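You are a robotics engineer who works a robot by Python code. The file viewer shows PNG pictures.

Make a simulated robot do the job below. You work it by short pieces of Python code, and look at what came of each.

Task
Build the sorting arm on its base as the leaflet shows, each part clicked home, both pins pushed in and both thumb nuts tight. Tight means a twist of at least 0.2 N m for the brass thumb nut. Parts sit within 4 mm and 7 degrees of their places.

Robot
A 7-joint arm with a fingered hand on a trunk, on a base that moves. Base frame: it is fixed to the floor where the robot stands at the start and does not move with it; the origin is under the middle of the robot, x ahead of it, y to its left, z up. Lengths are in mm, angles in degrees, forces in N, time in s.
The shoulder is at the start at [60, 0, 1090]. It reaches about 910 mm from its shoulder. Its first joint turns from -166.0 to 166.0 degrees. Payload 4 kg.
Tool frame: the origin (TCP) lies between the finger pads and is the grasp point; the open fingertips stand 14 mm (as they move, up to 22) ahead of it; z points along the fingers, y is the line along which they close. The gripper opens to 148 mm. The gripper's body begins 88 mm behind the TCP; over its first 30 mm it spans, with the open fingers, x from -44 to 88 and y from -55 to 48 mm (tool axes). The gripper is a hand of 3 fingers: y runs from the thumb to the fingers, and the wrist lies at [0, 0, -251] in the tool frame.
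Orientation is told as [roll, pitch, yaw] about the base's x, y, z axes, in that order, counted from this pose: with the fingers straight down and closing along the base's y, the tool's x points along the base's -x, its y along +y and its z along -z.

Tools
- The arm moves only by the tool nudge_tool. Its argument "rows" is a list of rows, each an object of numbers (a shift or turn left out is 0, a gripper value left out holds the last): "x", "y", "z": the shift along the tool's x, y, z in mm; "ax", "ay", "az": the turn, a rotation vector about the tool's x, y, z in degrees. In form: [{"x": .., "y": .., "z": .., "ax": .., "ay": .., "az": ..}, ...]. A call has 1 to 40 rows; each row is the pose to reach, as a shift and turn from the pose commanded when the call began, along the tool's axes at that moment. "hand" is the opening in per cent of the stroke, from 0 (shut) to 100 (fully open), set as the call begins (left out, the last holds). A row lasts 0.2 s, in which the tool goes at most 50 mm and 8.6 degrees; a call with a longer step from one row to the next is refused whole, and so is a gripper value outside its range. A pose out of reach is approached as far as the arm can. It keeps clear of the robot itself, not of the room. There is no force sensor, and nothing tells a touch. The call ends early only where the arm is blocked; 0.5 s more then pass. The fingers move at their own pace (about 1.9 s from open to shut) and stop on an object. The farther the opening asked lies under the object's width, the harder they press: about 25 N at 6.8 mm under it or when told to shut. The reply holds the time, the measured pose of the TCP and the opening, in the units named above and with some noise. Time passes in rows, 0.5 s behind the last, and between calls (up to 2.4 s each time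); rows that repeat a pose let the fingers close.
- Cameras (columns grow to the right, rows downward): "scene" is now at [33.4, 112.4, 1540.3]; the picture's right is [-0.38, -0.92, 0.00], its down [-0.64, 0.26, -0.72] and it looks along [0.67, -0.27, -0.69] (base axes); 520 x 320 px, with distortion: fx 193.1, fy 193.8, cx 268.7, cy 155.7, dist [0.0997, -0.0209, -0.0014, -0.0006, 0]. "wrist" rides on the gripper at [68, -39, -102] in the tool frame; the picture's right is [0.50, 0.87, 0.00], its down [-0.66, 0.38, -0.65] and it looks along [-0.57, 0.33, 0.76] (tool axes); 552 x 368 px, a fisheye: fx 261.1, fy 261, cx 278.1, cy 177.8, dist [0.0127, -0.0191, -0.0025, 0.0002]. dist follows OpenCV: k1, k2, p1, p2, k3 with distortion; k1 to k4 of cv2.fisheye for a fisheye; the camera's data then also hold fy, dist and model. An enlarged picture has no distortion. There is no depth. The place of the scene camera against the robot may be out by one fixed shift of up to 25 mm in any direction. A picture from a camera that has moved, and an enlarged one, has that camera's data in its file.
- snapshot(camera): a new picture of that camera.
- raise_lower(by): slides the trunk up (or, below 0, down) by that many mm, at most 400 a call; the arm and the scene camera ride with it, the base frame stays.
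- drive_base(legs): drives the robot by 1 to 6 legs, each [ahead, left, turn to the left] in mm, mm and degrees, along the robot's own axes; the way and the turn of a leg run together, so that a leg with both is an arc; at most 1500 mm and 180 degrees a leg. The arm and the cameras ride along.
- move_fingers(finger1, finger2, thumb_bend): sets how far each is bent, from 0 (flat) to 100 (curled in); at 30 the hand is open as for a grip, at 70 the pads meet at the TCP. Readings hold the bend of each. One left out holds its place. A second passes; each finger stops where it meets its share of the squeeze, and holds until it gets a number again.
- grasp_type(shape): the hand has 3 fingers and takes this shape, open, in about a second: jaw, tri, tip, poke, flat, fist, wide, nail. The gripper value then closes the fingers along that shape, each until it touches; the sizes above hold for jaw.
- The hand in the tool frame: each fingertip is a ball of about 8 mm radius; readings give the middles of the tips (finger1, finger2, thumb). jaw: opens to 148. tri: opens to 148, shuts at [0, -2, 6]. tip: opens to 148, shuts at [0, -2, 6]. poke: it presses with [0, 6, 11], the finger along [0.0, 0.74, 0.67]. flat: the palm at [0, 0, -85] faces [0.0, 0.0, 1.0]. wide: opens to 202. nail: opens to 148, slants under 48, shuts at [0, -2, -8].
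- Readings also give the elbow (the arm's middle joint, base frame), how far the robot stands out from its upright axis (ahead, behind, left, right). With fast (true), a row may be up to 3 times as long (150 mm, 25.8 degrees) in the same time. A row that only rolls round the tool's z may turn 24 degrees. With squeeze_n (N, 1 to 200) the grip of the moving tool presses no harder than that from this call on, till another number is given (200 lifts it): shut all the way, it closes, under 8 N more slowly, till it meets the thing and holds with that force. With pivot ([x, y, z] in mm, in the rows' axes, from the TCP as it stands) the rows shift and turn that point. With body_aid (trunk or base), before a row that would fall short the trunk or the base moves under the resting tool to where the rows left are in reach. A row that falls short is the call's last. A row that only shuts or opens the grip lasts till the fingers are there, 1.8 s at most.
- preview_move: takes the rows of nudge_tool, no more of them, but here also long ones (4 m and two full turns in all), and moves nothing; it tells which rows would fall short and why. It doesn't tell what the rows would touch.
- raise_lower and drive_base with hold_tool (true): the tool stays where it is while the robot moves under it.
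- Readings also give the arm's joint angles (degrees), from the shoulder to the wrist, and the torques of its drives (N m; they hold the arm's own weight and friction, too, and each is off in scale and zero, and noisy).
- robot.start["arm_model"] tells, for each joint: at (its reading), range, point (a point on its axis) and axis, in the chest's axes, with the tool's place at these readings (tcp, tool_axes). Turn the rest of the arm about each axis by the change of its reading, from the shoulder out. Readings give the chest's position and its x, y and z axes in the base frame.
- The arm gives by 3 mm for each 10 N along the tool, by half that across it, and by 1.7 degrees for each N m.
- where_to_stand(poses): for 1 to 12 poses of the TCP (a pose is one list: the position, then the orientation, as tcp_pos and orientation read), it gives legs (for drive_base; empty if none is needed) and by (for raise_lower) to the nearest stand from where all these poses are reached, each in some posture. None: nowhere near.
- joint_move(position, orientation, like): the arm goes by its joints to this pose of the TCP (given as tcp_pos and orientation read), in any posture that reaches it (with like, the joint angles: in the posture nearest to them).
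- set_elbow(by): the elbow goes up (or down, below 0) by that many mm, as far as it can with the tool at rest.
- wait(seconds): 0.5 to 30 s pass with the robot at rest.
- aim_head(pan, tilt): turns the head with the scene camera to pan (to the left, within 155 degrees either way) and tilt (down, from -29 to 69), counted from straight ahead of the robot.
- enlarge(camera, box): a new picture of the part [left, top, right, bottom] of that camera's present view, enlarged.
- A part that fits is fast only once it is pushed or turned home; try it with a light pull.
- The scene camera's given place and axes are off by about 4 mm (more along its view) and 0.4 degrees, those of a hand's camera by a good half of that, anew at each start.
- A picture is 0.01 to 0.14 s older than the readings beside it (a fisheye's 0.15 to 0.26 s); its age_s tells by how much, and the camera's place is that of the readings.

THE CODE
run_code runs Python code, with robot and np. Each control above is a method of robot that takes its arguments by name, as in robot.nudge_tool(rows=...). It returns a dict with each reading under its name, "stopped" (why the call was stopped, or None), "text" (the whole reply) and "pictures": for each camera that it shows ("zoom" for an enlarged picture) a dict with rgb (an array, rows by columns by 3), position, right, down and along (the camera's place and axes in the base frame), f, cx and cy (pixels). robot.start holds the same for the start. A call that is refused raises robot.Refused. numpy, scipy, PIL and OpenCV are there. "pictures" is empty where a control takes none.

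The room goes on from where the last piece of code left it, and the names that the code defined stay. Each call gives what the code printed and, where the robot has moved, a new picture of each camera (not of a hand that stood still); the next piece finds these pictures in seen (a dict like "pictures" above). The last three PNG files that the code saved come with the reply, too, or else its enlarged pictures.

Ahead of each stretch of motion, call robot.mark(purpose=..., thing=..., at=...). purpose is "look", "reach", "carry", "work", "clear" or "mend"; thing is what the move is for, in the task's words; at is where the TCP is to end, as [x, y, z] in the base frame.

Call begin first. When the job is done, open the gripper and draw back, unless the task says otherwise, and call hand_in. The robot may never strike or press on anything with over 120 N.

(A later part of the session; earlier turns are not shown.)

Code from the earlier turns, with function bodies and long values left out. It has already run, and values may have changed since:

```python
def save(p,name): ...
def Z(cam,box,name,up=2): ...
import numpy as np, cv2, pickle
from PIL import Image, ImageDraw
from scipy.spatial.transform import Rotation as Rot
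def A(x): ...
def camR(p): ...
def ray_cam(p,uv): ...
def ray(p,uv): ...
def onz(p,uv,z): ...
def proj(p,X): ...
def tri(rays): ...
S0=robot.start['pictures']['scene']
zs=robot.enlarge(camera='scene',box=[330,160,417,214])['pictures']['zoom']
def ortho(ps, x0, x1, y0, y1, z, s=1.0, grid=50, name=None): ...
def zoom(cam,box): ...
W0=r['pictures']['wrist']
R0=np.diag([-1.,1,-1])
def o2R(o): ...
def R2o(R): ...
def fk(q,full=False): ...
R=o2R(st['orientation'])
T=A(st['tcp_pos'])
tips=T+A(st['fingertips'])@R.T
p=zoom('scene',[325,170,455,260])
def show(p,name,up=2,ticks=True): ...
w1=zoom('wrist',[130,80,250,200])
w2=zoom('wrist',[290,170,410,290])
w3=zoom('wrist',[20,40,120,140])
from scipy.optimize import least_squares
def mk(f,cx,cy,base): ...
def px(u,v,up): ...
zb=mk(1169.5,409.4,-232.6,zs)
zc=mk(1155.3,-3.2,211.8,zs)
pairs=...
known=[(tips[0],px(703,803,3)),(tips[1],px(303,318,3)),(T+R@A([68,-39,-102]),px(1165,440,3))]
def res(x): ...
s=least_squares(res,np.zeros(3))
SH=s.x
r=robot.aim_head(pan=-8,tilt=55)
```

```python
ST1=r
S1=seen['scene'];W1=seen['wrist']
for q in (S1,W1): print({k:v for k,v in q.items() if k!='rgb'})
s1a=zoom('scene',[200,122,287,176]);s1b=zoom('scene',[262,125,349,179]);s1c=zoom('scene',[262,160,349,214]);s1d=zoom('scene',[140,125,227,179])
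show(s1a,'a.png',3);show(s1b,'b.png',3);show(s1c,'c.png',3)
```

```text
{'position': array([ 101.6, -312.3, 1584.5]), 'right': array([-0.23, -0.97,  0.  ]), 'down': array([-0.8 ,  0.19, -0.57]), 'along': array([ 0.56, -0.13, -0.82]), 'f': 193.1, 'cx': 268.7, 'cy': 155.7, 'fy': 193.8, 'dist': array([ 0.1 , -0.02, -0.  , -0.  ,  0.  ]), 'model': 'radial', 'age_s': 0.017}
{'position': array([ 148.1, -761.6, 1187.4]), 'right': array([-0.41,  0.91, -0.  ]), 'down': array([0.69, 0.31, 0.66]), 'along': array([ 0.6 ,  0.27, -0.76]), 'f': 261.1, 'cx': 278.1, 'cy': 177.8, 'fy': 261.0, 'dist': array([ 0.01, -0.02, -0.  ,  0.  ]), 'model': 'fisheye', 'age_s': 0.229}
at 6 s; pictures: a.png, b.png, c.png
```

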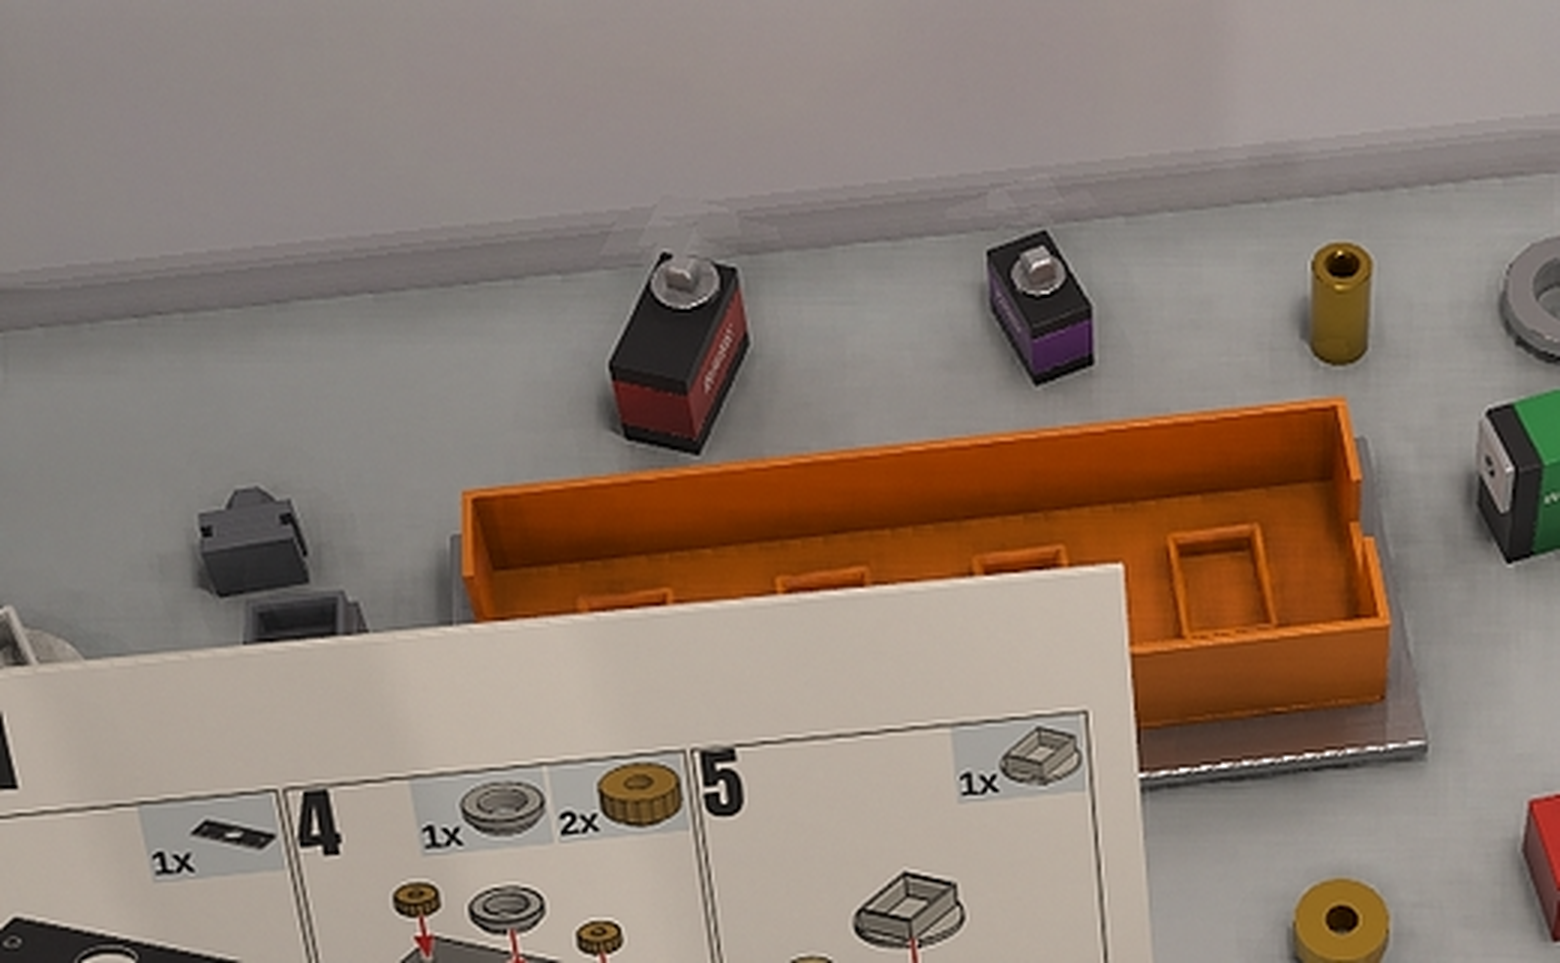

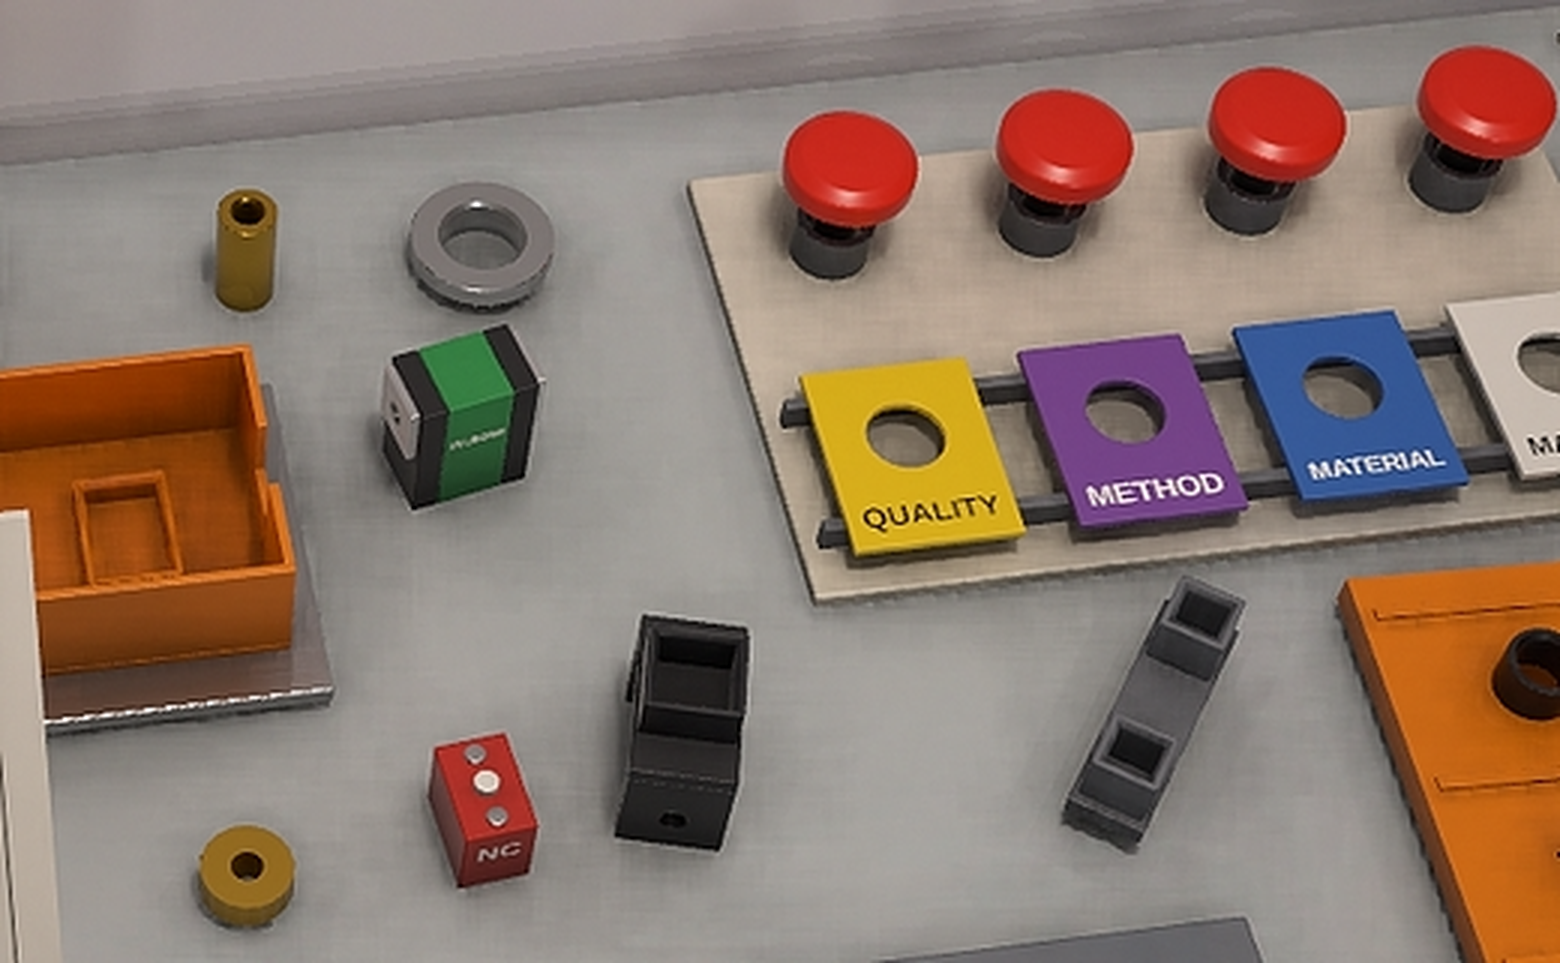

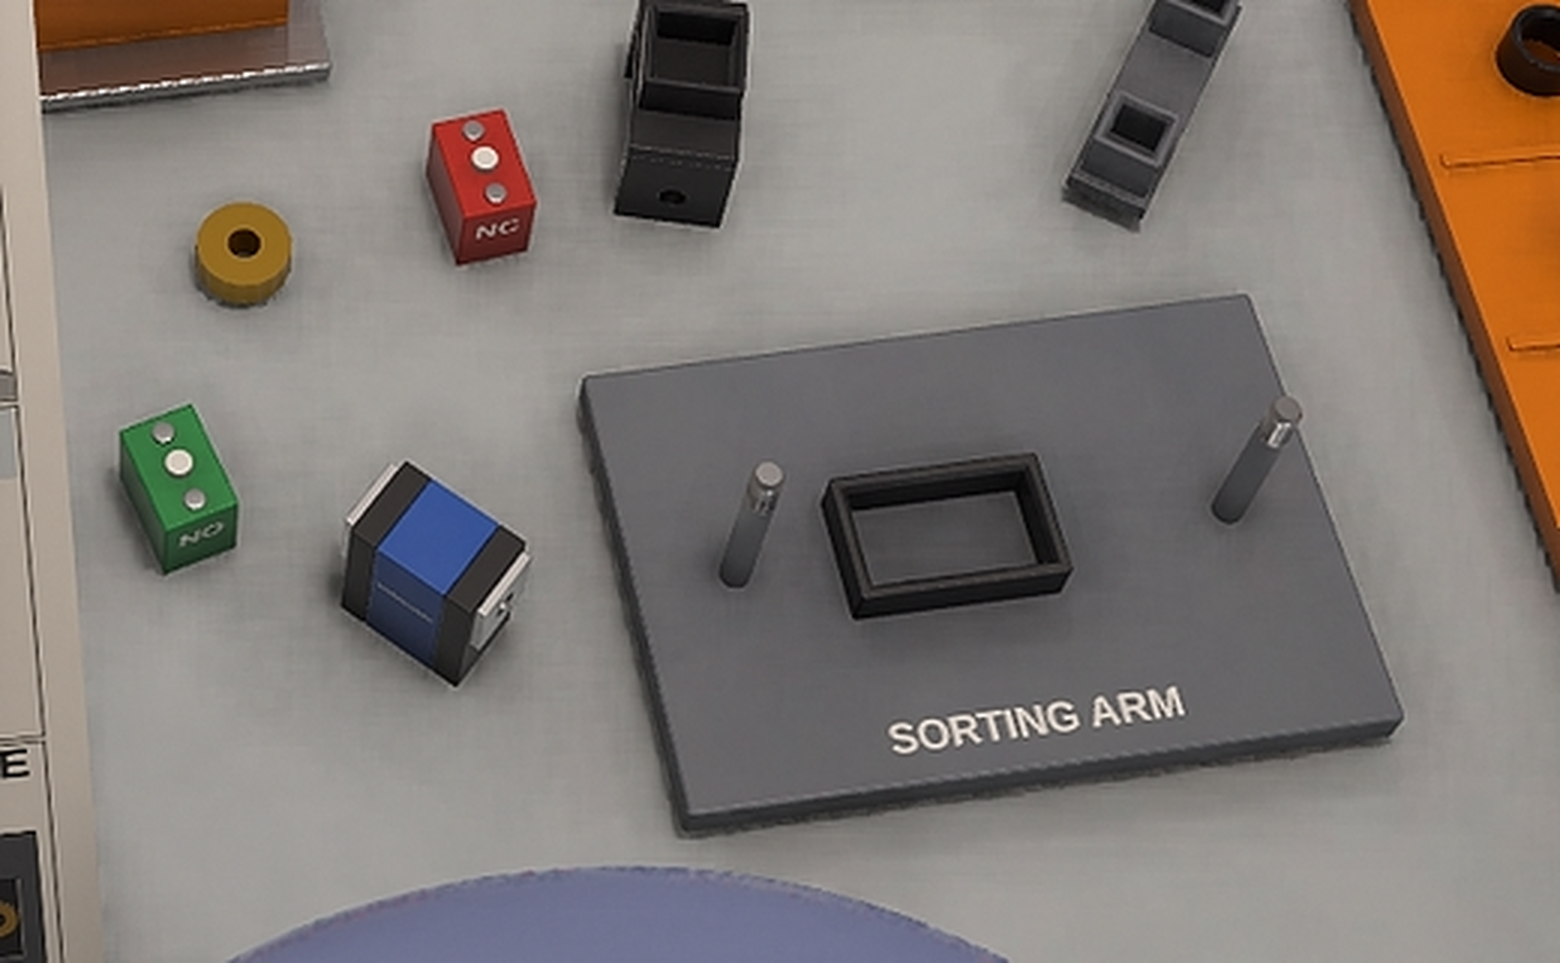

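```python
show(s1d,'a.png',3)
w1a=zoom('wrist',[280,195,400,290]);show(w1a,'b.png',2.2)
w1b=zoom('wrist',[230,100,400,230]);show(w1b,'c.png',2.2)
```

```text
at 6 s; pictures: a.png, b.png, c.png
```

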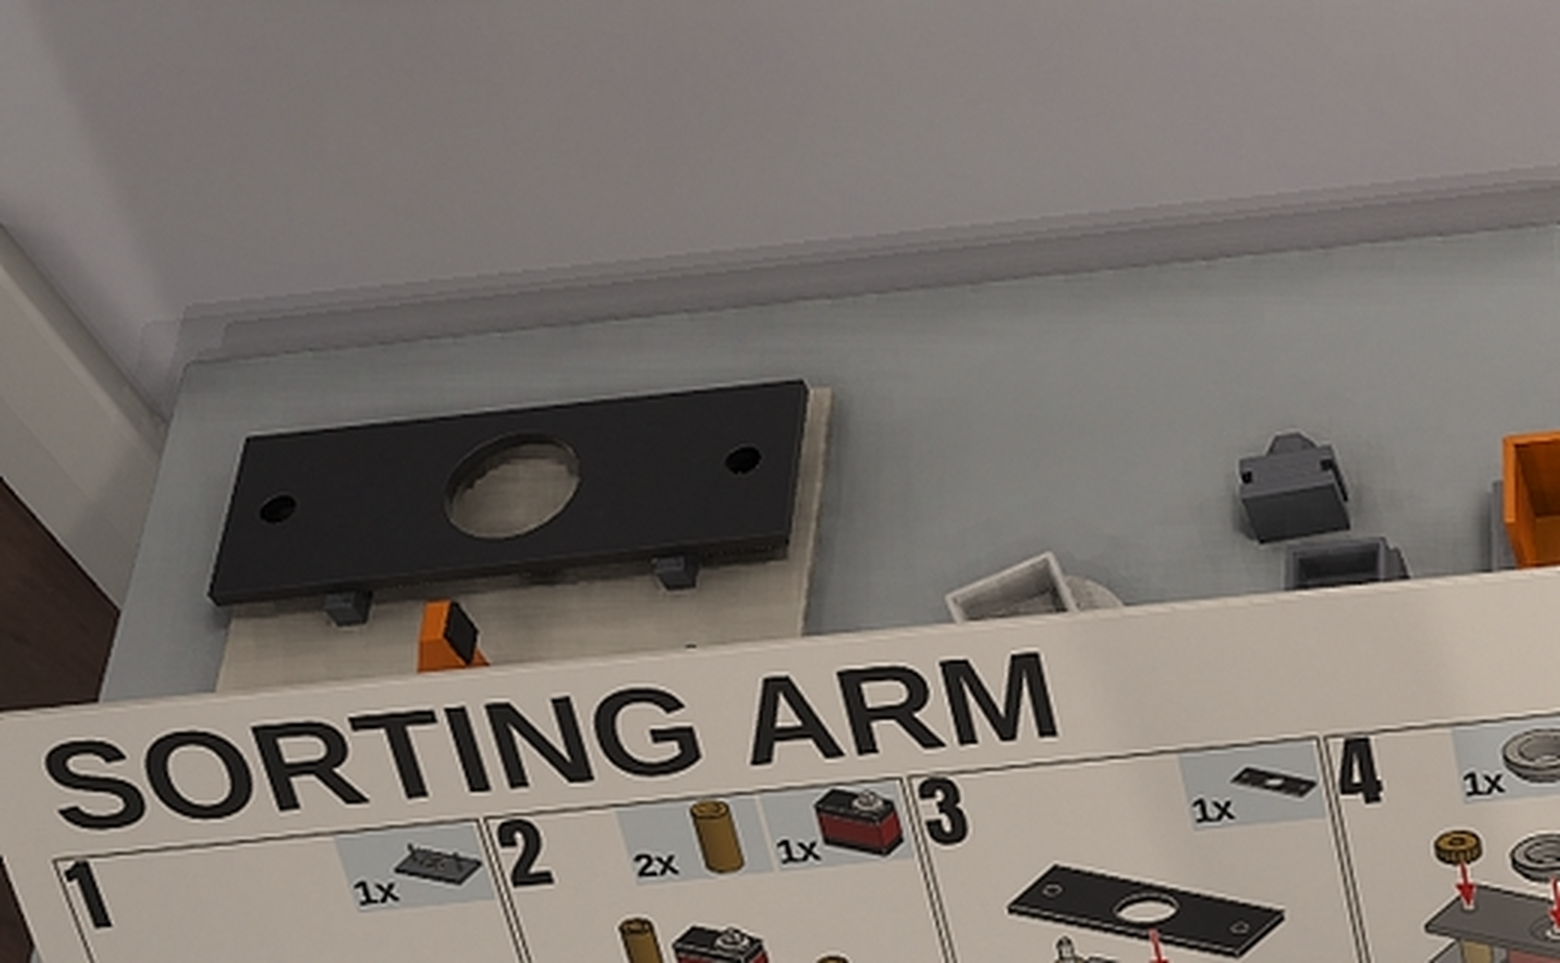

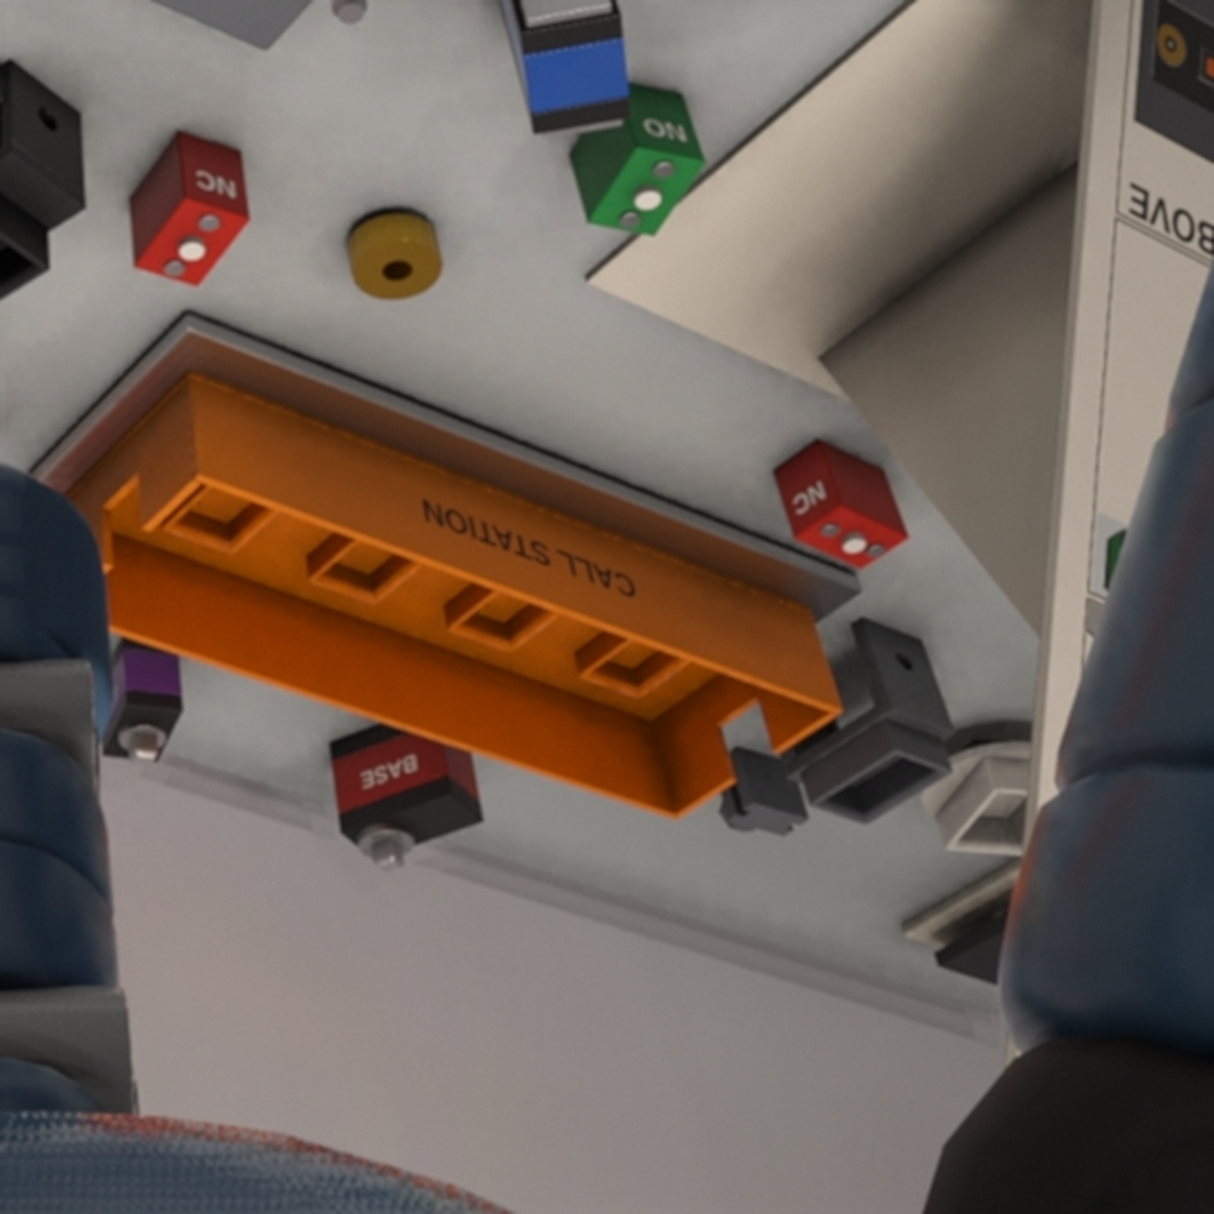

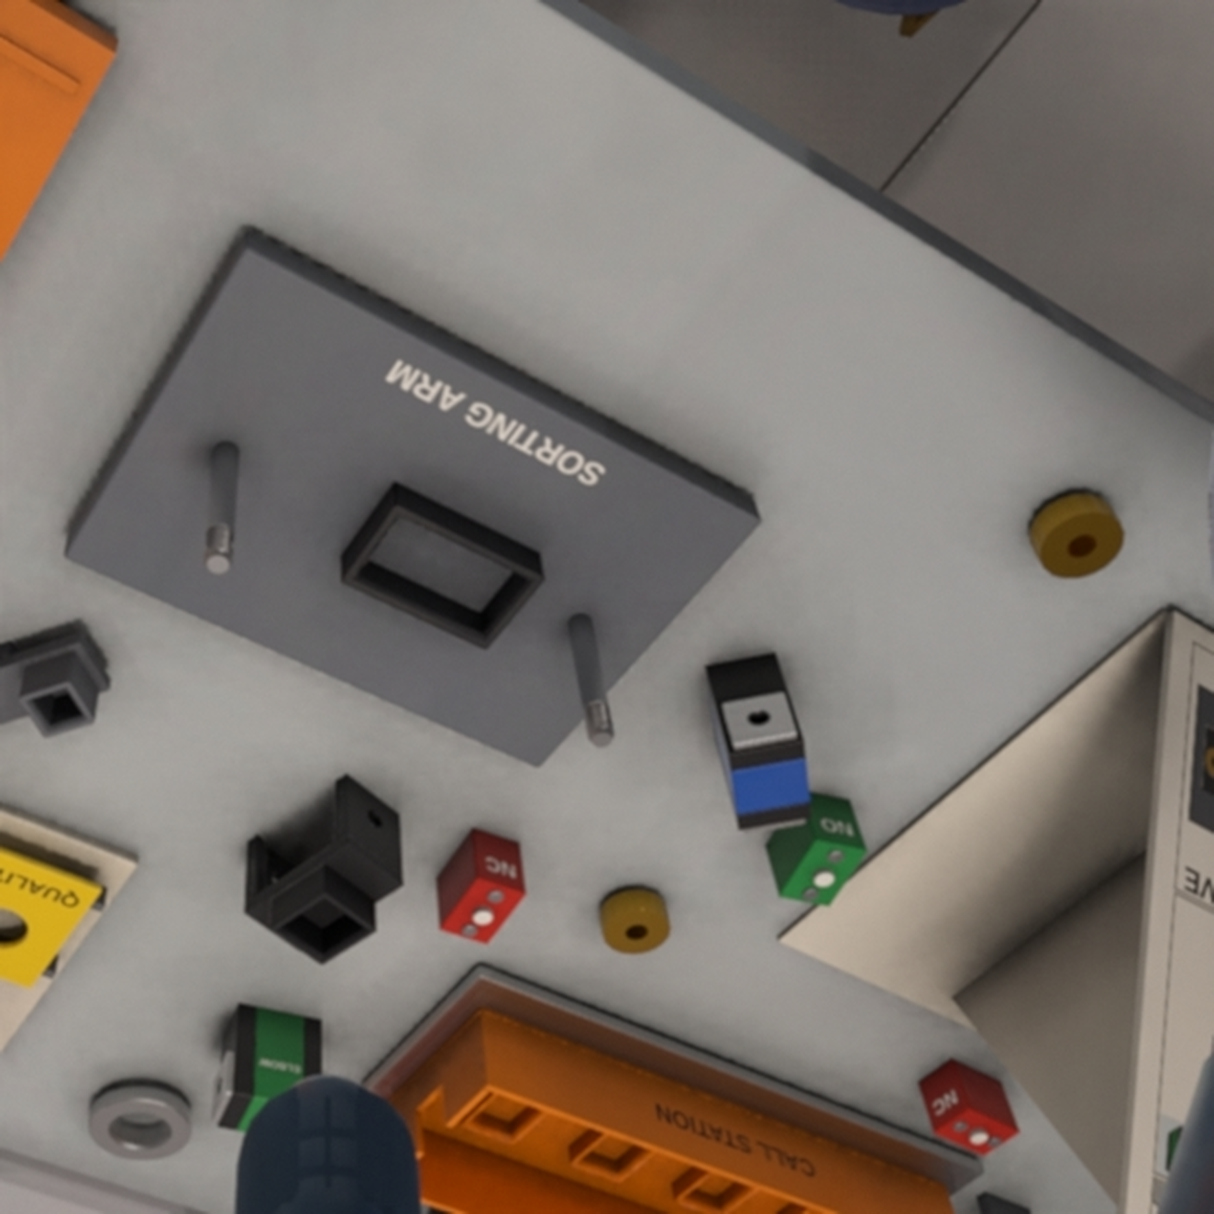

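```python
a=zoom('wrist',[0,0,200,160]);show(a,'a.png',1.5)
a=zoom('scene',[350,130,520,235]);show(a,'b.png',2)
a=zoom('scene',[110,180,280,285]);show(a,'c.png',2)
```

```text
at 6 s; pictures: a.png, b.png, c.png
```

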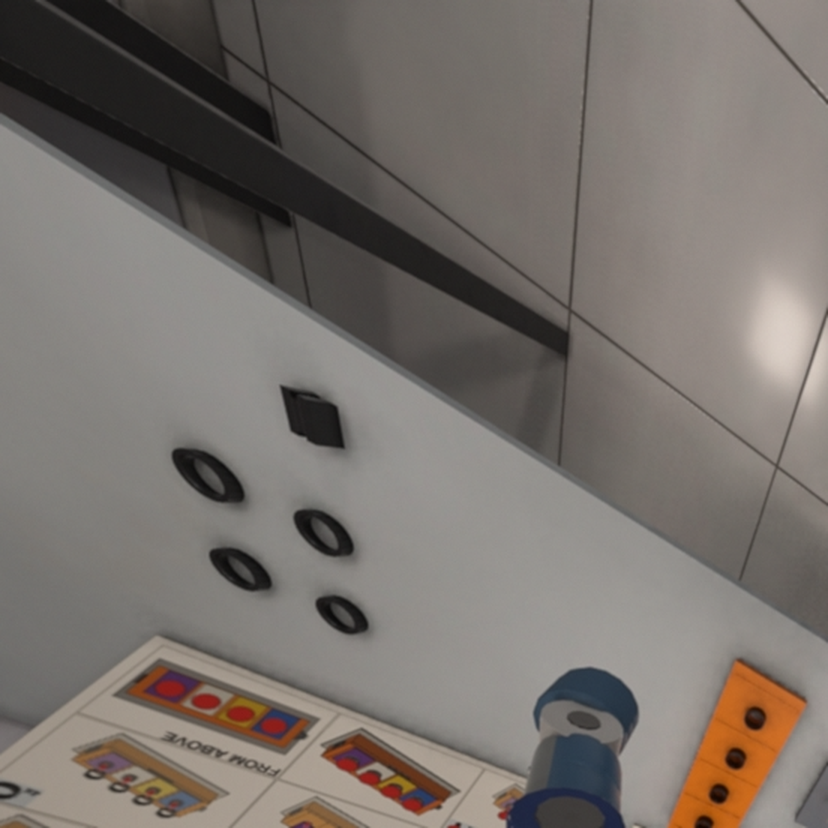

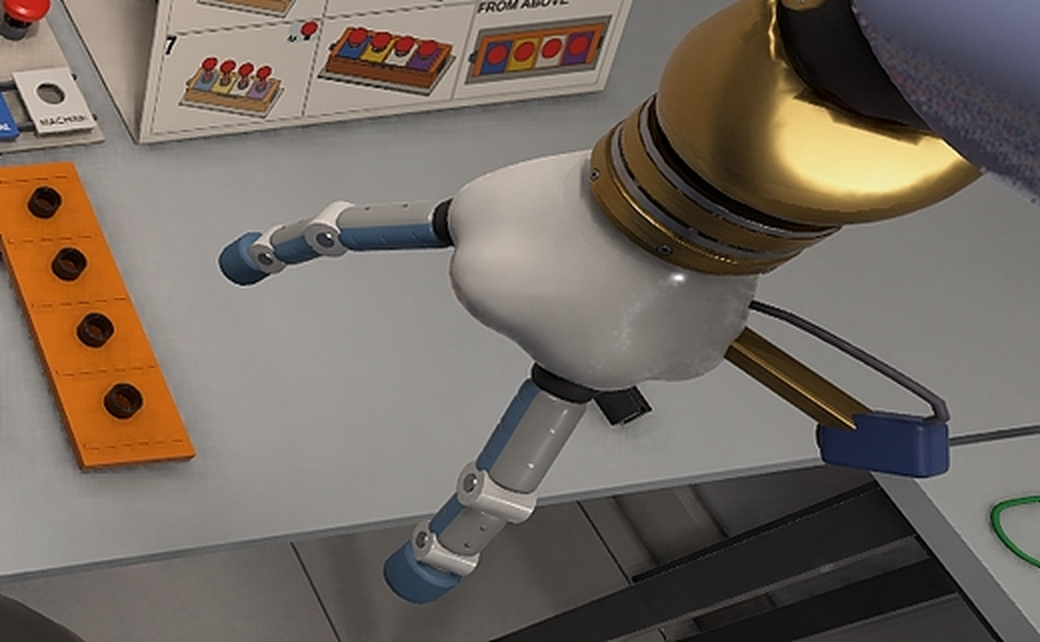

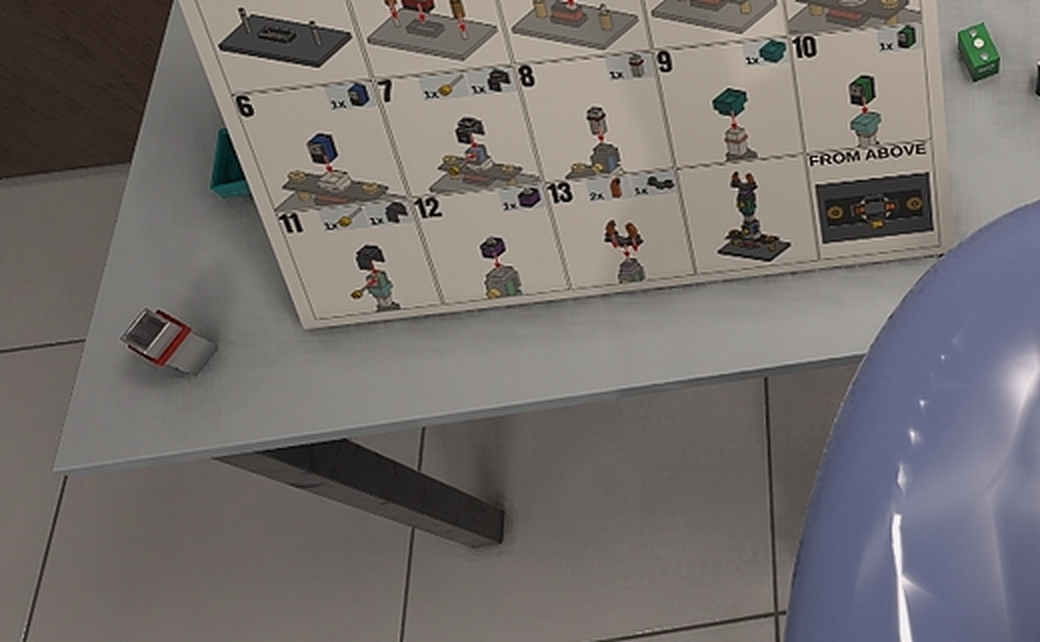

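```python
lib3=r'''
from scipy.optimize import least_squares
def px(u,v,up): return ((u+.5)/up-.5,(v+.5)/up-.5)
CAL=dict(w=np.zeros(6),s=np.zeros(9))
def iswrist(p): return p['cam']=='wrist'
def corr(p,cal=None):
    cal=cal or CAL
    R=camR(p);o=A(p['position']);q=dict(p)
    if p['cam']=='wrist':
        c=cal['w'];o=o+R@c[:3]
    else:
        c=cal['s'];o=o+R@c[:3]+c[6:9]
    R=R@Rot.from_rotvec(np.radians(c[3:6])).as_matrix()
    q.update(position=o,right=R[:,0],down=R[:,1],along=R[:,2]);return q
def zoom(cam,box):
    p=robot.enlarge(camera=cam,box=[int(round(b)) for b in box])['pictures']['zoom'];p['cam']=cam;return p
OBS=[]
def ob(p,up,**kw):
    q={k:v for k,v in p.items() if k!='rgb'}
    for n,uv in kw.items(): OBS.append((n,q,ray_cam(q,px(uv[0],uv[1],up))))
def bundle(extra=None,verbose=True,known={}):
    names=sorted({n for n,_,_ in OBS if sum(1 for m,_,_ in OBS if m==n)>1 and n not in known})
    ob_=[o for o in OBS if o[0] in names or o[0] in known]
    X0=[]
    for n in names:
        X0.append(tri([(corr(p)['position'],camR(corr(p))@d) for m,p,d in ob_ if m==n])[0])
    idx={n:i for i,n in enumerate(names)}
    Rs=A([camR(p) for _,p,_ in ob_]);Os=A([p['position'] for _,p,_ in ob_]);Ds=A([d for _,_,d in ob_]);isw=np.array([p['cam']=='wrist' for _,p,_ in ob_])
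    sig=A([np.hypot(0.8/p['f']*d[2],0.0004) for _,p,d in ob_])
    def res(x,raw=False):
        w=x[:6];s=x[6:15];X=x[15:].reshape(-1,3)
        P=A([known[n] if n in known else X[idx[n]] for n,_,_ in ob_])
        o=Os+np.where(isw[:,None],Rs@w[:3],Rs@s[:3]+s[6:9])
        dw=Ds@Rot.from_rotvec(np.radians(w[3:])).as_matrix().T;ds=Ds@Rot.from_rotvec(np.radians(s[3:6])).as_matrix().T
        d=np.einsum('nij,nj->ni',Rs,np.where(isw[:,None],dw,ds))
        v=P-o;L=np.linalg.norm(v,axis=1);e=np.cross(v,d)
        if raw: return np.linalg.norm(e,axis=1)
        out=[(e/(L*sig)[:,None]).ravel(),w/A([1.5,1.5,2,.2,.2,.2]),s/A([3,3,5,.3,.3,.3,12,12,12])]
        if extra: out.append(A(extra({n:X[i] for n,i in idx.items()},w,s)))
        return np.concatenate(out)
    r=least_squares(res,np.r_[CAL['w'],CAL['s'],np.ravel(X0)],loss='soft_l1',f_scale=2)
    CAL['w']=r.x[:6];CAL['s']=r.x[6:15];X=r.x[15:].reshape(-1,3);e=res(r.x,True)
    sd=np.sqrt(np.diag(np.linalg.inv(r.jac.T@r.jac)))
    print('wrist',CAL['w'],'+-',sd[:6]);print('scene',CAL['s'],'+-',sd[6:15])
    PT={n:X[i] for n,i in idx.items()}
    if verbose:
        for n in names:
            if verbose is True or n in verbose: print(n,PT[n],sd[15+3*idx[n]:18+3*idx[n]],A([ee for ee,o in zip(e,ob_) if o[0]==n]))
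    return PT
'''
open('lib3.py','w').write(lib3); exec(lib3)
za=mk(1157.0,408.5,34.0,zs)
for q in (zs,za,zb,zc,p,S0,S1,s1a,s1b,s1c,s1d): q['cam']='scene'
for q in (w1,w2,w3,W0,W1,w1a,w1b): q['cam']='wrist'
ob(s1c,3,BL=(585,379),BR=(1248,295),FR=(1403,715),FL=(683,817),PL=(768,475),PR=(1286,409),nutB=(243,243),nc=(484,158),no=(178,461),kBL=(830,478),kBR=(1035,453),kFR=(1072,566),kFL=(857,596))
ob(w1b,2.2,FR=(250,240),FL=(760,519),BL=(539,765),BR=(67,553),PL=(601,736),PR=(218,562),nutA=(1081,545),nutB=(636,933),nc=(483,917),no=(823,879),bear=(141,1128),leafBR=(1170,613),kBL=(485,647),kBR=(342,581),kFL=(543,578))
ob(w3,1.5,FR=(222,548),FL=(533,707),BL=(517,808),BR=(260,700),PL=(434,775),PR=(196,670))
ob(zs,3,BL=(402,242),BR=(926,113),PL=(672,245),nutA=(451,791),nc=(255,73),leafBR=(240,845))
ob(w1a,2.2,nutB=(397,269),nc=(191,250),no=(648,200),redshaft=(385,855),oBL=(676,817),oFR=(199,478))
ob(s1a,3,redshaft=(681,266),leafTR=(1122,565),oBL=(463,493),oFR=(1390,622),purshaft=(1037,258))
ob(s1b,3,sp1=(247,207),bear=(482,233))
ob(zc,3,sp1=(877,375),bear=(1056,385),redshaft=(317,435),leafTR=(1222,387),purshaft=(615,396))
ob(w1,1.5,leafBR=(358,219));ob(w2,1.5,leafBL=(380,240));ob(zb,3,leafBL=(878,657))
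ob(s1d,3,dhL=(277,508),dBL=(247,437),dBR=(804,380),tabBL=(188,365));ob(za,3,dhL=(292,285),dBL=(238,231),dBR=(746,130),tabBL=(122,197))
ob(W0,1,leafTR=(91.3,279.3))
PT=bundle(lambda P,w,s:[(P[a][2]-P[b][2])/.2 for a,b in [('BL','BR'),('BL','FL'),('BL','FR'),('PL','PR'),('nutA','nutB'),('nc','no'),('dBL','dBR'),('dBL','dhL'),('leafBL','leafBR')]])
```

```text
wrist [-0.4  -0.19 -0.99  0.07  0.39 -0.04] +- [1.5  1.49 2.06 0.13 0.12 0.07]
scene [  2.12   0.02 -10.08  -0.12   0.2   -0.19   3.83   5.7  -25.15] +- [3.02 2.63 3.43 0.16 0.13 0.08 3.22 3.63 4.2 ]
BL [ 481.69 -525.72  754.8 ] [2.17 2.03 2.11] [0.22 0.29 3.94 0.9 ]
BR [ 464.61 -704.15  754.86] [2.18 1.98 2.11] [0.41 0.55 1.69 0.73]
FL [ 363.35 -513.46  754.72] [2.06 1.99 2.11] [0.74 0.93 2.58]
FR [ 346.2  -692.85  754.82] [2.11 1.9  2.11] [0.74 1.6  2.19]
PL [ 420.45 -545.37  811.6 ] [2.06 1.95 2.11] [0.15 0.2  0.93 0.86]
PR [ 408.3  -673.17  811.63] [2.05 1.91 2.11] [0.38 0.21 0.65]
bear [ 739.98 -575.6   753.82] [2.55 2.23 2.61] [0.61 0.14 0.72]
dBL [816.73 114.69 762.17] [2.62 2.55 3.12] [0.05 0.06]
dBR [801.14 -40.6  762.17] [2.56 2.46 3.12] [0.14 0.18]
dhL [788.37 104.12 762.18] [2.57 2.52 3.12] [0.11 0.1 ]
kBL [ 434.03 -573.62  768.66] [2.21 1.99 2.4 ] [0.14 0.1 ]
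kBR [ 428.26 -626.11  769.97] [2.22 1.96 2.44] [0.08 0.05]
kFL [ 403.24 -569.67  767.28] [2.18 1.98 2.38] [0.28 0.19]
leafBL [390.52  52.41 745.54] [2.15 2.09 2.1 ] [0.56 1.11]
leafBR [ 342.57 -365.59  745.54] [2.05 1.89 2.1 ] [0.81 0.59 0.12]
leafTR [ 492.66 -383.21 1006.09] [2.28 2.02 2.26] [0.31 0.36 1.01]
nc [ 543.49 -515.86  770.95] [2.21 2.05 2.18] [0.5  0.15 0.4  0.34]
no [ 475.87 -414.82  770.95] [2.13 2.09 2.18] [0.2  0.39 0.24]
nutA [ 330.31 -418.06  755.14] [2.06 2.05 2.13] [0.23 0.33]
nutB [ 541.8  -449.43  755.14] [2.3  2.12 2.13] [0.43 0.56 0.08]
oBL [ 711.96 -239.05  789.1 ] [2.72 2.37 2.71] [0.22 0.28]
oFR [ 609.14 -479.81  790.78] [2.42 2.14 2.47] [0.34 0.61]
purshaft [ 768.44 -414.06  778.35] [3.13 2.43 3.45] [0.18 0.22]
redshaft [ 784.12 -310.45  783.65] [2.51 2.32 2.59] [0.16 0.54 0.96]
sp1 [ 747.47 -502.75  776.68] [3.19 2.52 3.53] [0.35 0.45]
tabBL [867.94 145.46 740.61] [3.29 2.67 3.84] [0.16 0.17]
at 6 s; pictures: none, as the robot has not moved
```

```python
lib4=r'''
YAW=-5.47
def Rz(a): return Rot.from_euler('z',a,degrees=True).as_matrix()
def circ(c,r,n=48,R=np.eye(3)):
    t=np.linspace(0,2*np.pi,n+1);return A(c)+np.c_[r*np.cos(t),r*np.sin(t),0*t]@R.T
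def over(p,lines,name,up=2,pts=None,cor=True,crop=None):
    q=corr(p) if cor else p
    im=Image.fromarray(p['rgb']);im=im.resize((int(im.width*up),int(im.height*up)),Image.LANCZOS);d=ImageDraw.Draw(im)
    cols=['red','lime','cyan','magenta','yellow']
    for i,L in enumerate(lines):
        col='red'
        if isinstance(L,tuple): L,col=L
        uv=(proj(q,L)+.5)*up-.5;d.line([tuple(x) for x in uv],fill=col,width=1)
    if pts is not None:
        for u,v in (proj(q,pts)+.5)*up-.5:
            d.line([(u-5,v),(u+5,v)],fill='lime');d.line([(u,v-5),(u,v+5)],fill='lime')
    if crop: im=im.crop(crop)
    if name: im.save(name)
    return im
def zoomat(cam,X,half,view=None):
    v=view or robot.snapshot(camera=cam)['pictures'][cam];v['cam']=cam
    u,w=proj(corr(v),X)[0];h=half if cam=='wrist' else half*320/520
    H,W=v['rgb'].shape[:2]
    return zoom(cam,[max(0,u-half),max(0,w-h),min(W,u+half),min(H,w+h)])
'''
open('lib4.py','w').write(lib4); exec(lib4)
O=A([414,-609,0])
def uv_(X): return (A(X)-O)@Rz(YAW)
for uv in [(97,260),(150,245),(205,229),(5,289),(75,268)]:
    print(uv,uv_(onz(corr(S0),uv,0)))
print('tab',uv_(PT['tabBL']),[uv_(onz(corr(w1b),px(*q,2.2),742)) for q in [(540,0),(1213,418)]], [uv_(onz(corr(s1a),px(*q,3),742)) for q in [(0,330),(1550,172)]])
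print('robot',uv_(ST1['chest position']))
T=A(ST1['tcp_pos']);R=o2R(ST1['orientation'])
a=zoom('scene',[380,90,520,240])
L=[circ(T+R@A([0,0,z]),50) for z in (-100,-150,-200,-251)]+[circ(T+R@A([0,0,-251]),50,R=Rot.from_euler('x',90,degrees=True).as_matrix()),circ(T+R@A([0,0,-251]),50,R=Rot.from_euler('y',90,degrees=True).as_matrix())]
over(a,L,'a.png',2)
b=zoom('scene',[0,150,200,260]);show(b,'b.png',2)
```

```text
(97, 260) [ 400.44 1662.35    0.  ]
(150, 245) [ 394.8  1342.78    0.  ]
(205, 229) [393.1  956.37  -0.  ]
(5, 289) [ 385.45 2125.82    0.  ]
(75, 268) [ 389.84 1778.9     0.  ]
tab [379.95 794.3  740.61] [array([-150.23,  -54.76,  742.  ]), array([-151.08,  192.1 ,  742.  ])] [array([379.57, 543.86, 742.  ]), array([378.64,  60.29, 742.  ])]
robot [-365.74  126.71 1152.7 ]
at 6 s; pictures: a.png, b.png
```

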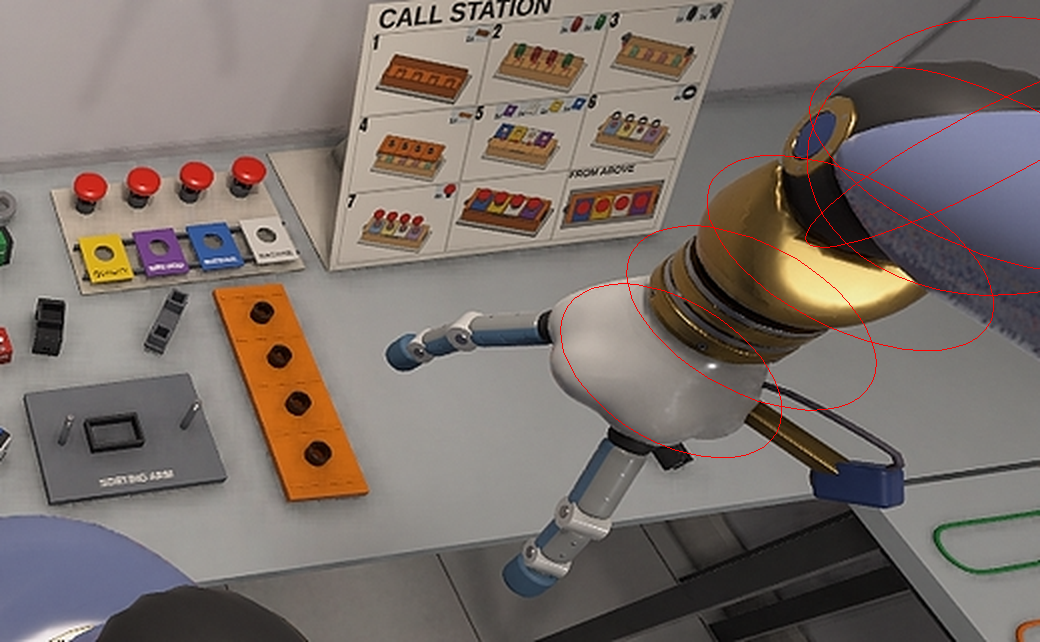

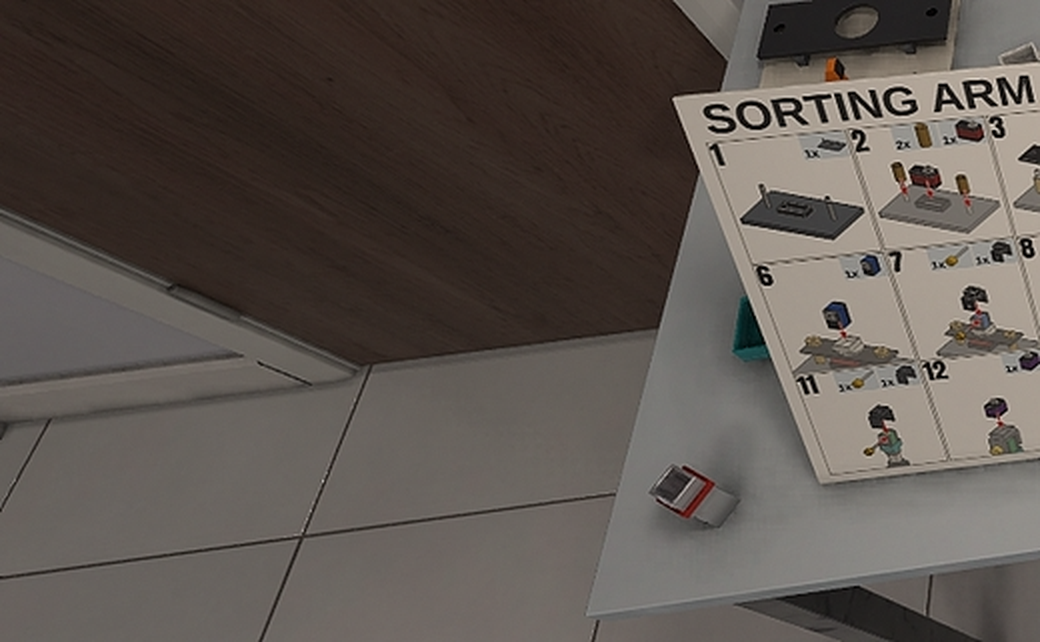

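```python
lib5=r'''
from scipy.spatial.transform import Slerp
MOUNT=dict(t=A([67.9,-39.2,-102.]),R=None)
LOG=[]
def setmount(th):
    s,c=np.sin(np.radians(th)),np.cos(np.radians(th))
    r=A([.5,np.sqrt(3)/2,0]);al=A([-np.sqrt(3)/2*s,.5*s,c]);MOUNT['R']=np.stack([r,np.cross(al,r),al],1)
def toolpose(p):
    R=camR(p)@MOUNT['R'].T;return A(p['position'])-R@MOUNT['t'],R
def snap(cam='wrist'):
    p=robot.snapshot(camera=cam)['pictures'][cam];p['cam']=cam;return p
ST={}
def W(u,v,z): return O+Rz(YAW)@A([u,v,z])
def RT(yaw,pitch=0,roll=0): return Rz(YAW)@Rot.from_euler('xy',[roll,pitch],degrees=True).as_matrix()@Rz(yaw)@R0
def tyaw(R): return R2o(Rz(-YAW)@R)
def after(r,quiet=False):
    p=r['pictures'].get('wrist')
    if p is None: p=snap()
    p['cam']='wrist';T,R=toolpose(p)
    ST.update(r=r,p=p,T=T,R=R)
    LOG.append(dict(T=T,R=R,tcp=A(r['tcp_pos']),o=A(r['orientation']),cT=ST['cT'].copy(),cR=ST['cR'].copy(),q=A(r['joint angles']),cam=(A(p['position']),camR(p)),tips=A(r['fingertips']),bend=A(r['bend']),w=r['grip_width'],shape=r['shape'],clock=r['clock'],tq=A(r['joint torques'])))
    e=(T-ST['cT'])@Rz(YAW);er=np.degrees(Rot.from_matrix(R@ST['cR'].T).as_rotvec())@Rz(YAW)
    ST['e']=e;ST['er']=er
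    if r['stopped']: print('STOPPED',r['stopped'])
    if not quiet: print('t%.0f uvz'%r['clock'],uv_(T),'rpy',tyaw(R),'err',e,er,'w',r['grip_width'],'q',np.round(r['joint angles']).astype(int),'elb',np.round(uv_(r['elbow'])).astype(int),'chest z',r['chest position'][2])
    return r
def torows(poses):
    rows=[]
    for T,R in poses:
        d=ST['cR'].T@(T-ST['cT']);a=np.degrees(Rot.from_matrix(ST['cR'].T@R).as_rotvec())
        rows.append(dict(zip(('x','y','z','ax','ay','az'),[round(float(x),3) for x in np.r_[d,a]])))
    return rows
def plan(wps,step=38,astep=7.5,blend=25,ease=True):
    P=[(ST['cT'],ST['cR'])]+[(A(T),R) for T,R in wps]
    c=[0]
    for (T0,R0_),(T1,R1) in zip(P[:-1],P[1:]):
        c.append(c[-1]+max(np.linalg.norm(T1-T0)/step,np.degrees(Rot.from_matrix(R0_.T@R1).magnitude())/astep,1e-6))
    c=A(c);N=600;s=np.linspace(0,c[-1],N)
    Ts=np.stack([np.interp(s,c,[T[i] for T,_ in P]) for i in range(3)],1)
    sl=Slerp(c,Rot.from_matrix([R for _,R in P]))
    k=int(blend/step/c[-1]*N) if len(P)>2 else 0
    k=min(k,N//4)
    if k>1:
        E=np.r_[2*Ts[0]-Ts[k:0:-1],Ts,2*Ts[-1]-Ts[-2:-k-2:-1]];ker=np.ones(2*k+1)/(2*k+1)
        Ts=np.stack([np.convolve(E[:,i],ker,'valid') for i in range(3)],1)
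    if ease and c[-1]>1.2:
        n=int(np.ceil(c[-1]+1.6));v=np.ones(n);
        if n>=5: v[0]=v[-1]=.4;v[1]=v[-2]=.8
        else: v[0]=v[-1]=.55
        if v.sum()<c[-1]: v=np.r_[v[:2],1,v[2:]]
    else: v=np.ones(max(1,int(np.ceil(c[-1]))))
    t=np.minimum(np.cumsum(v)/v.sum()*c[-1],c[-1])
    return [(A([np.interp(x,s,Ts[:,i]) for i in range(3)]),sl(x).as_matrix()) for x in t]
def run(poses,quiet=False,hold=0,**kw):
    poses=list(poses)+[poses[-1]]*hold
    while poses:
        ch,poses=poses[:40],poses[40:]
        r=robot.nudge_tool(rows=torows(ch),**kw);ST['cT'],ST['cR']=ch[-1][0].copy(),ch[-1][1].copy()
        after(r,quiet)
        if r['stopped']: print(r['text']);break
    return r
def go(wps,step=38,astep=7.5,blend=25,hold=0,ease=True,quiet=False,**kw):
    return run(plan(wps,step,astep,blend,ease),quiet=quiet,hold=hold,**kw)
def prev(wps,**kw):
    ps=plan(wps,**kw)
    if len(ps)>40: ps=[ps[int(i)] for i in np.linspace(0,len(ps)-1,40)]
    print(robot.preview_move(rows=torows(ps))['text'])
def pct(w): return float(np.clip(w/148*100,0,100))
'''
open('lib5.py','w').write(lib5); exec(lib5)
for q,o in ((W0,[0,0,0]),(W1,[0,0,-5.5])):
    print((o2R(o).T@camR(q)).round(4))
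print(np.degrees(np.arccos(-camR(W0)[2,2])),np.degrees(np.arccos(-camR(W1)[2,2])))
```

```text
[[ 0.5  -0.66 -0.57]
 [ 0.87  0.38  0.33]
 [-0.   -0.65  0.76]]
[[ 0.5  -0.65 -0.57]
 [ 0.87  0.38  0.33]
 [ 0.   -0.66  0.76]]
40.83501521021077 40.930667491617235
at 6 s; pictures: none, as the robot has not moved
```

```python
setmount(40.9)
T,R=toolpose(W1);print(T,R2o(R),toolpose(W0)[0],R2o(toolpose(W0)[1]))
ST['cT']=T.copy();ST['cR']=o2R([0,0,-5.5])
print(uv_(PT['sp1']))
wps=[(W(-5,5,905),RT(-30))]
prev(wps+[(W(250,125,880),RT(-30)),(W(321,137,830),RT(-30)),(W(321,137,765),RT(-30))])
robot.mark(purpose='reach',thing='brass spacer',at=[747,-503,770])
r=go(wps);print(r['pictures'].keys())
```

```text
[ 219.55 -729.18 1085.44] [-0.02 -0.05 -5.54] [ 182.5  -264.98 1023.01] [0.02 0.09 0.07]
[321.82 137.55 776.68]
every row is in reach
fingertips at the last pose, as now bent (base frame): [[712.0, -431.0, 760.0], [828.0, -513.0, 760.0], [698.0, -572.0, 760.0]]
t8 uvz [ -7.16   4.36 904.84] rpy [ -0.07   0.26 -30.06] err [-2.16 -0.64 -0.16] [ 0.07  0.26 -0.06] w 147.6 q [-112  -36 -129  134  -54   34  -33] elb [-197  -61 1414] chest z 1152.6
dict_keys([])
at 8 s; pictures: scene, wrist
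```

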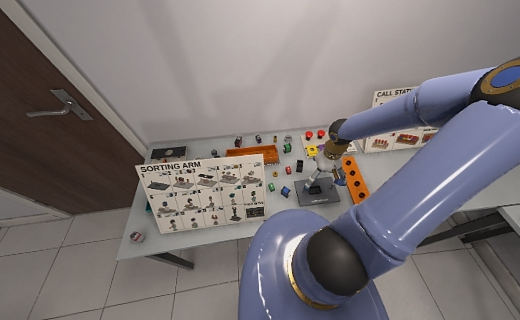

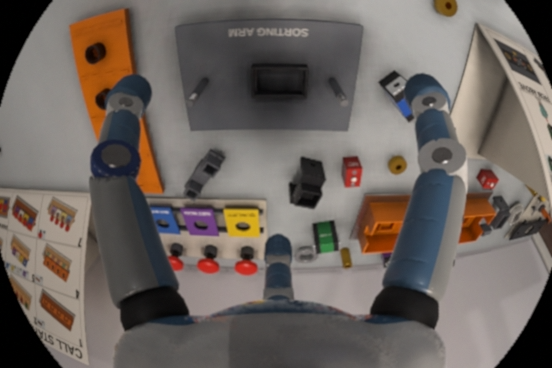

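```python
lib6=r'''
_ray_cam=globals().get('_ray_cam',ray_cam);_proj=globals().get('_proj',proj)
def ray_cam(p,uv):
    d=_ray_cam(p,uv);return p['Rv']@d if 'Rv' in p else d
def proj(p,X):
    if 'Rv' in p:
        c=(np.atleast_2d(A(X))-A(p['position']))@camR(p)@p['Rv']
        return np.stack([p['f']*c[:,0]/c[:,2]+p['cx'],p['f']*c[:,1]/c[:,2]+p['cy']],1)
    return _proj(p,X)
def view(X,half,cam='wrist',size=800,name=None,gain=1.0,gamma=1.0,n=1,asp=1.0):
    """upright pinhole close-up of world point X, half = half width in mm"""
    base=snap(cam);c=corr(base);Rc=camR(c);d=Rc.T@(A(X)-c['position']);L=np.linalg.norm(d);d/=L
    if cam=='wrist': rt=A([-1.,0,0])
    else: rt=A([1.,0,0])
    rt=rt-d*(rt@d);rt/=np.linalg.norm(rt);Rv=np.stack([rt,np.cross(d,rt),d],1)
    f=size/2*L/half;H=int(size*asp)
    v={k:base[k] for k in ('position','right','down','along','cam')};v.update(f=f,cx=(size-1)/2,cy=(H-1)/2,Rv=Rv)
    uu,vv=np.meshgrid(np.arange(size),np.arange(H));D=np.stack([(uu-v['cx'])/f,(vv-v['cy'])/f,np.ones_like(uu)],-1)@Rv.T
    P=A(base['position'])+D.reshape(-1,3)@camR(base).T*100
    Pb=P.reshape(H,size,3);border=np.r_[Pb[0,::20],Pb[-1,::20],Pb[::20,0],Pb[::20,-1],Pb[-1:,-1]]
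    b=_proj(base,border);hh,ww=base['rgb'].shape[:2]
    box=[max(0,b[:,0].min()),max(0,b[:,1].min()),min(ww,b[:,0].max()+1),min(hh,b[:,1].max()+1)]
    acc=0
    for i in range(n):
        z=zoom(cam,box);acc=acc+z['rgb'].astype(np.float32)
    acc/=n
    uv=_proj(z,P).reshape(H,size,2).astype(np.float32)
    im=cv2.remap(acc,uv[...,0],uv[...,1],cv2.INTER_CUBIC)
    im=255*np.clip(im*gain/255,0,1)**gamma
    v['rgb']=im.astype(np.uint8);v['zf']=z['f'];v['tool']=(ST['T'].copy(),ST['R'].copy())
    if cam=='wrist': v['tool']=toolpose(base)
    if name: Image.fromarray(v['rgb']).save(name)
    return v
def side(ims,name):
    ims=[i if isinstance(i,Image.Image) else Image.fromarray(i['rgb']) for i in ims]
    o=Image.new('RGB',(sum(i.width for i in ims),max(i.height for i in ims)));x=0
    for i in ims: o.paste(i,(x,0));x+=i.width
    o.save(name)
def P3(v,uv,z): return onz(corr(v),uv,z)
'''
open('lib6.py','w').write(lib6); exec(lib6)
v2=view(W(0,0,770),115,size=1100,name='a.png',gamma=.8,asp=.7)
v2b=view(W(150,90,770),110,size=1000,name='b.png',gamma=.8,asp=.9)
print(v2['zf'],v2['f'])
```

```text
483.1 1209.4633085070755
at 8 s; pictures: a.png, b.png
```

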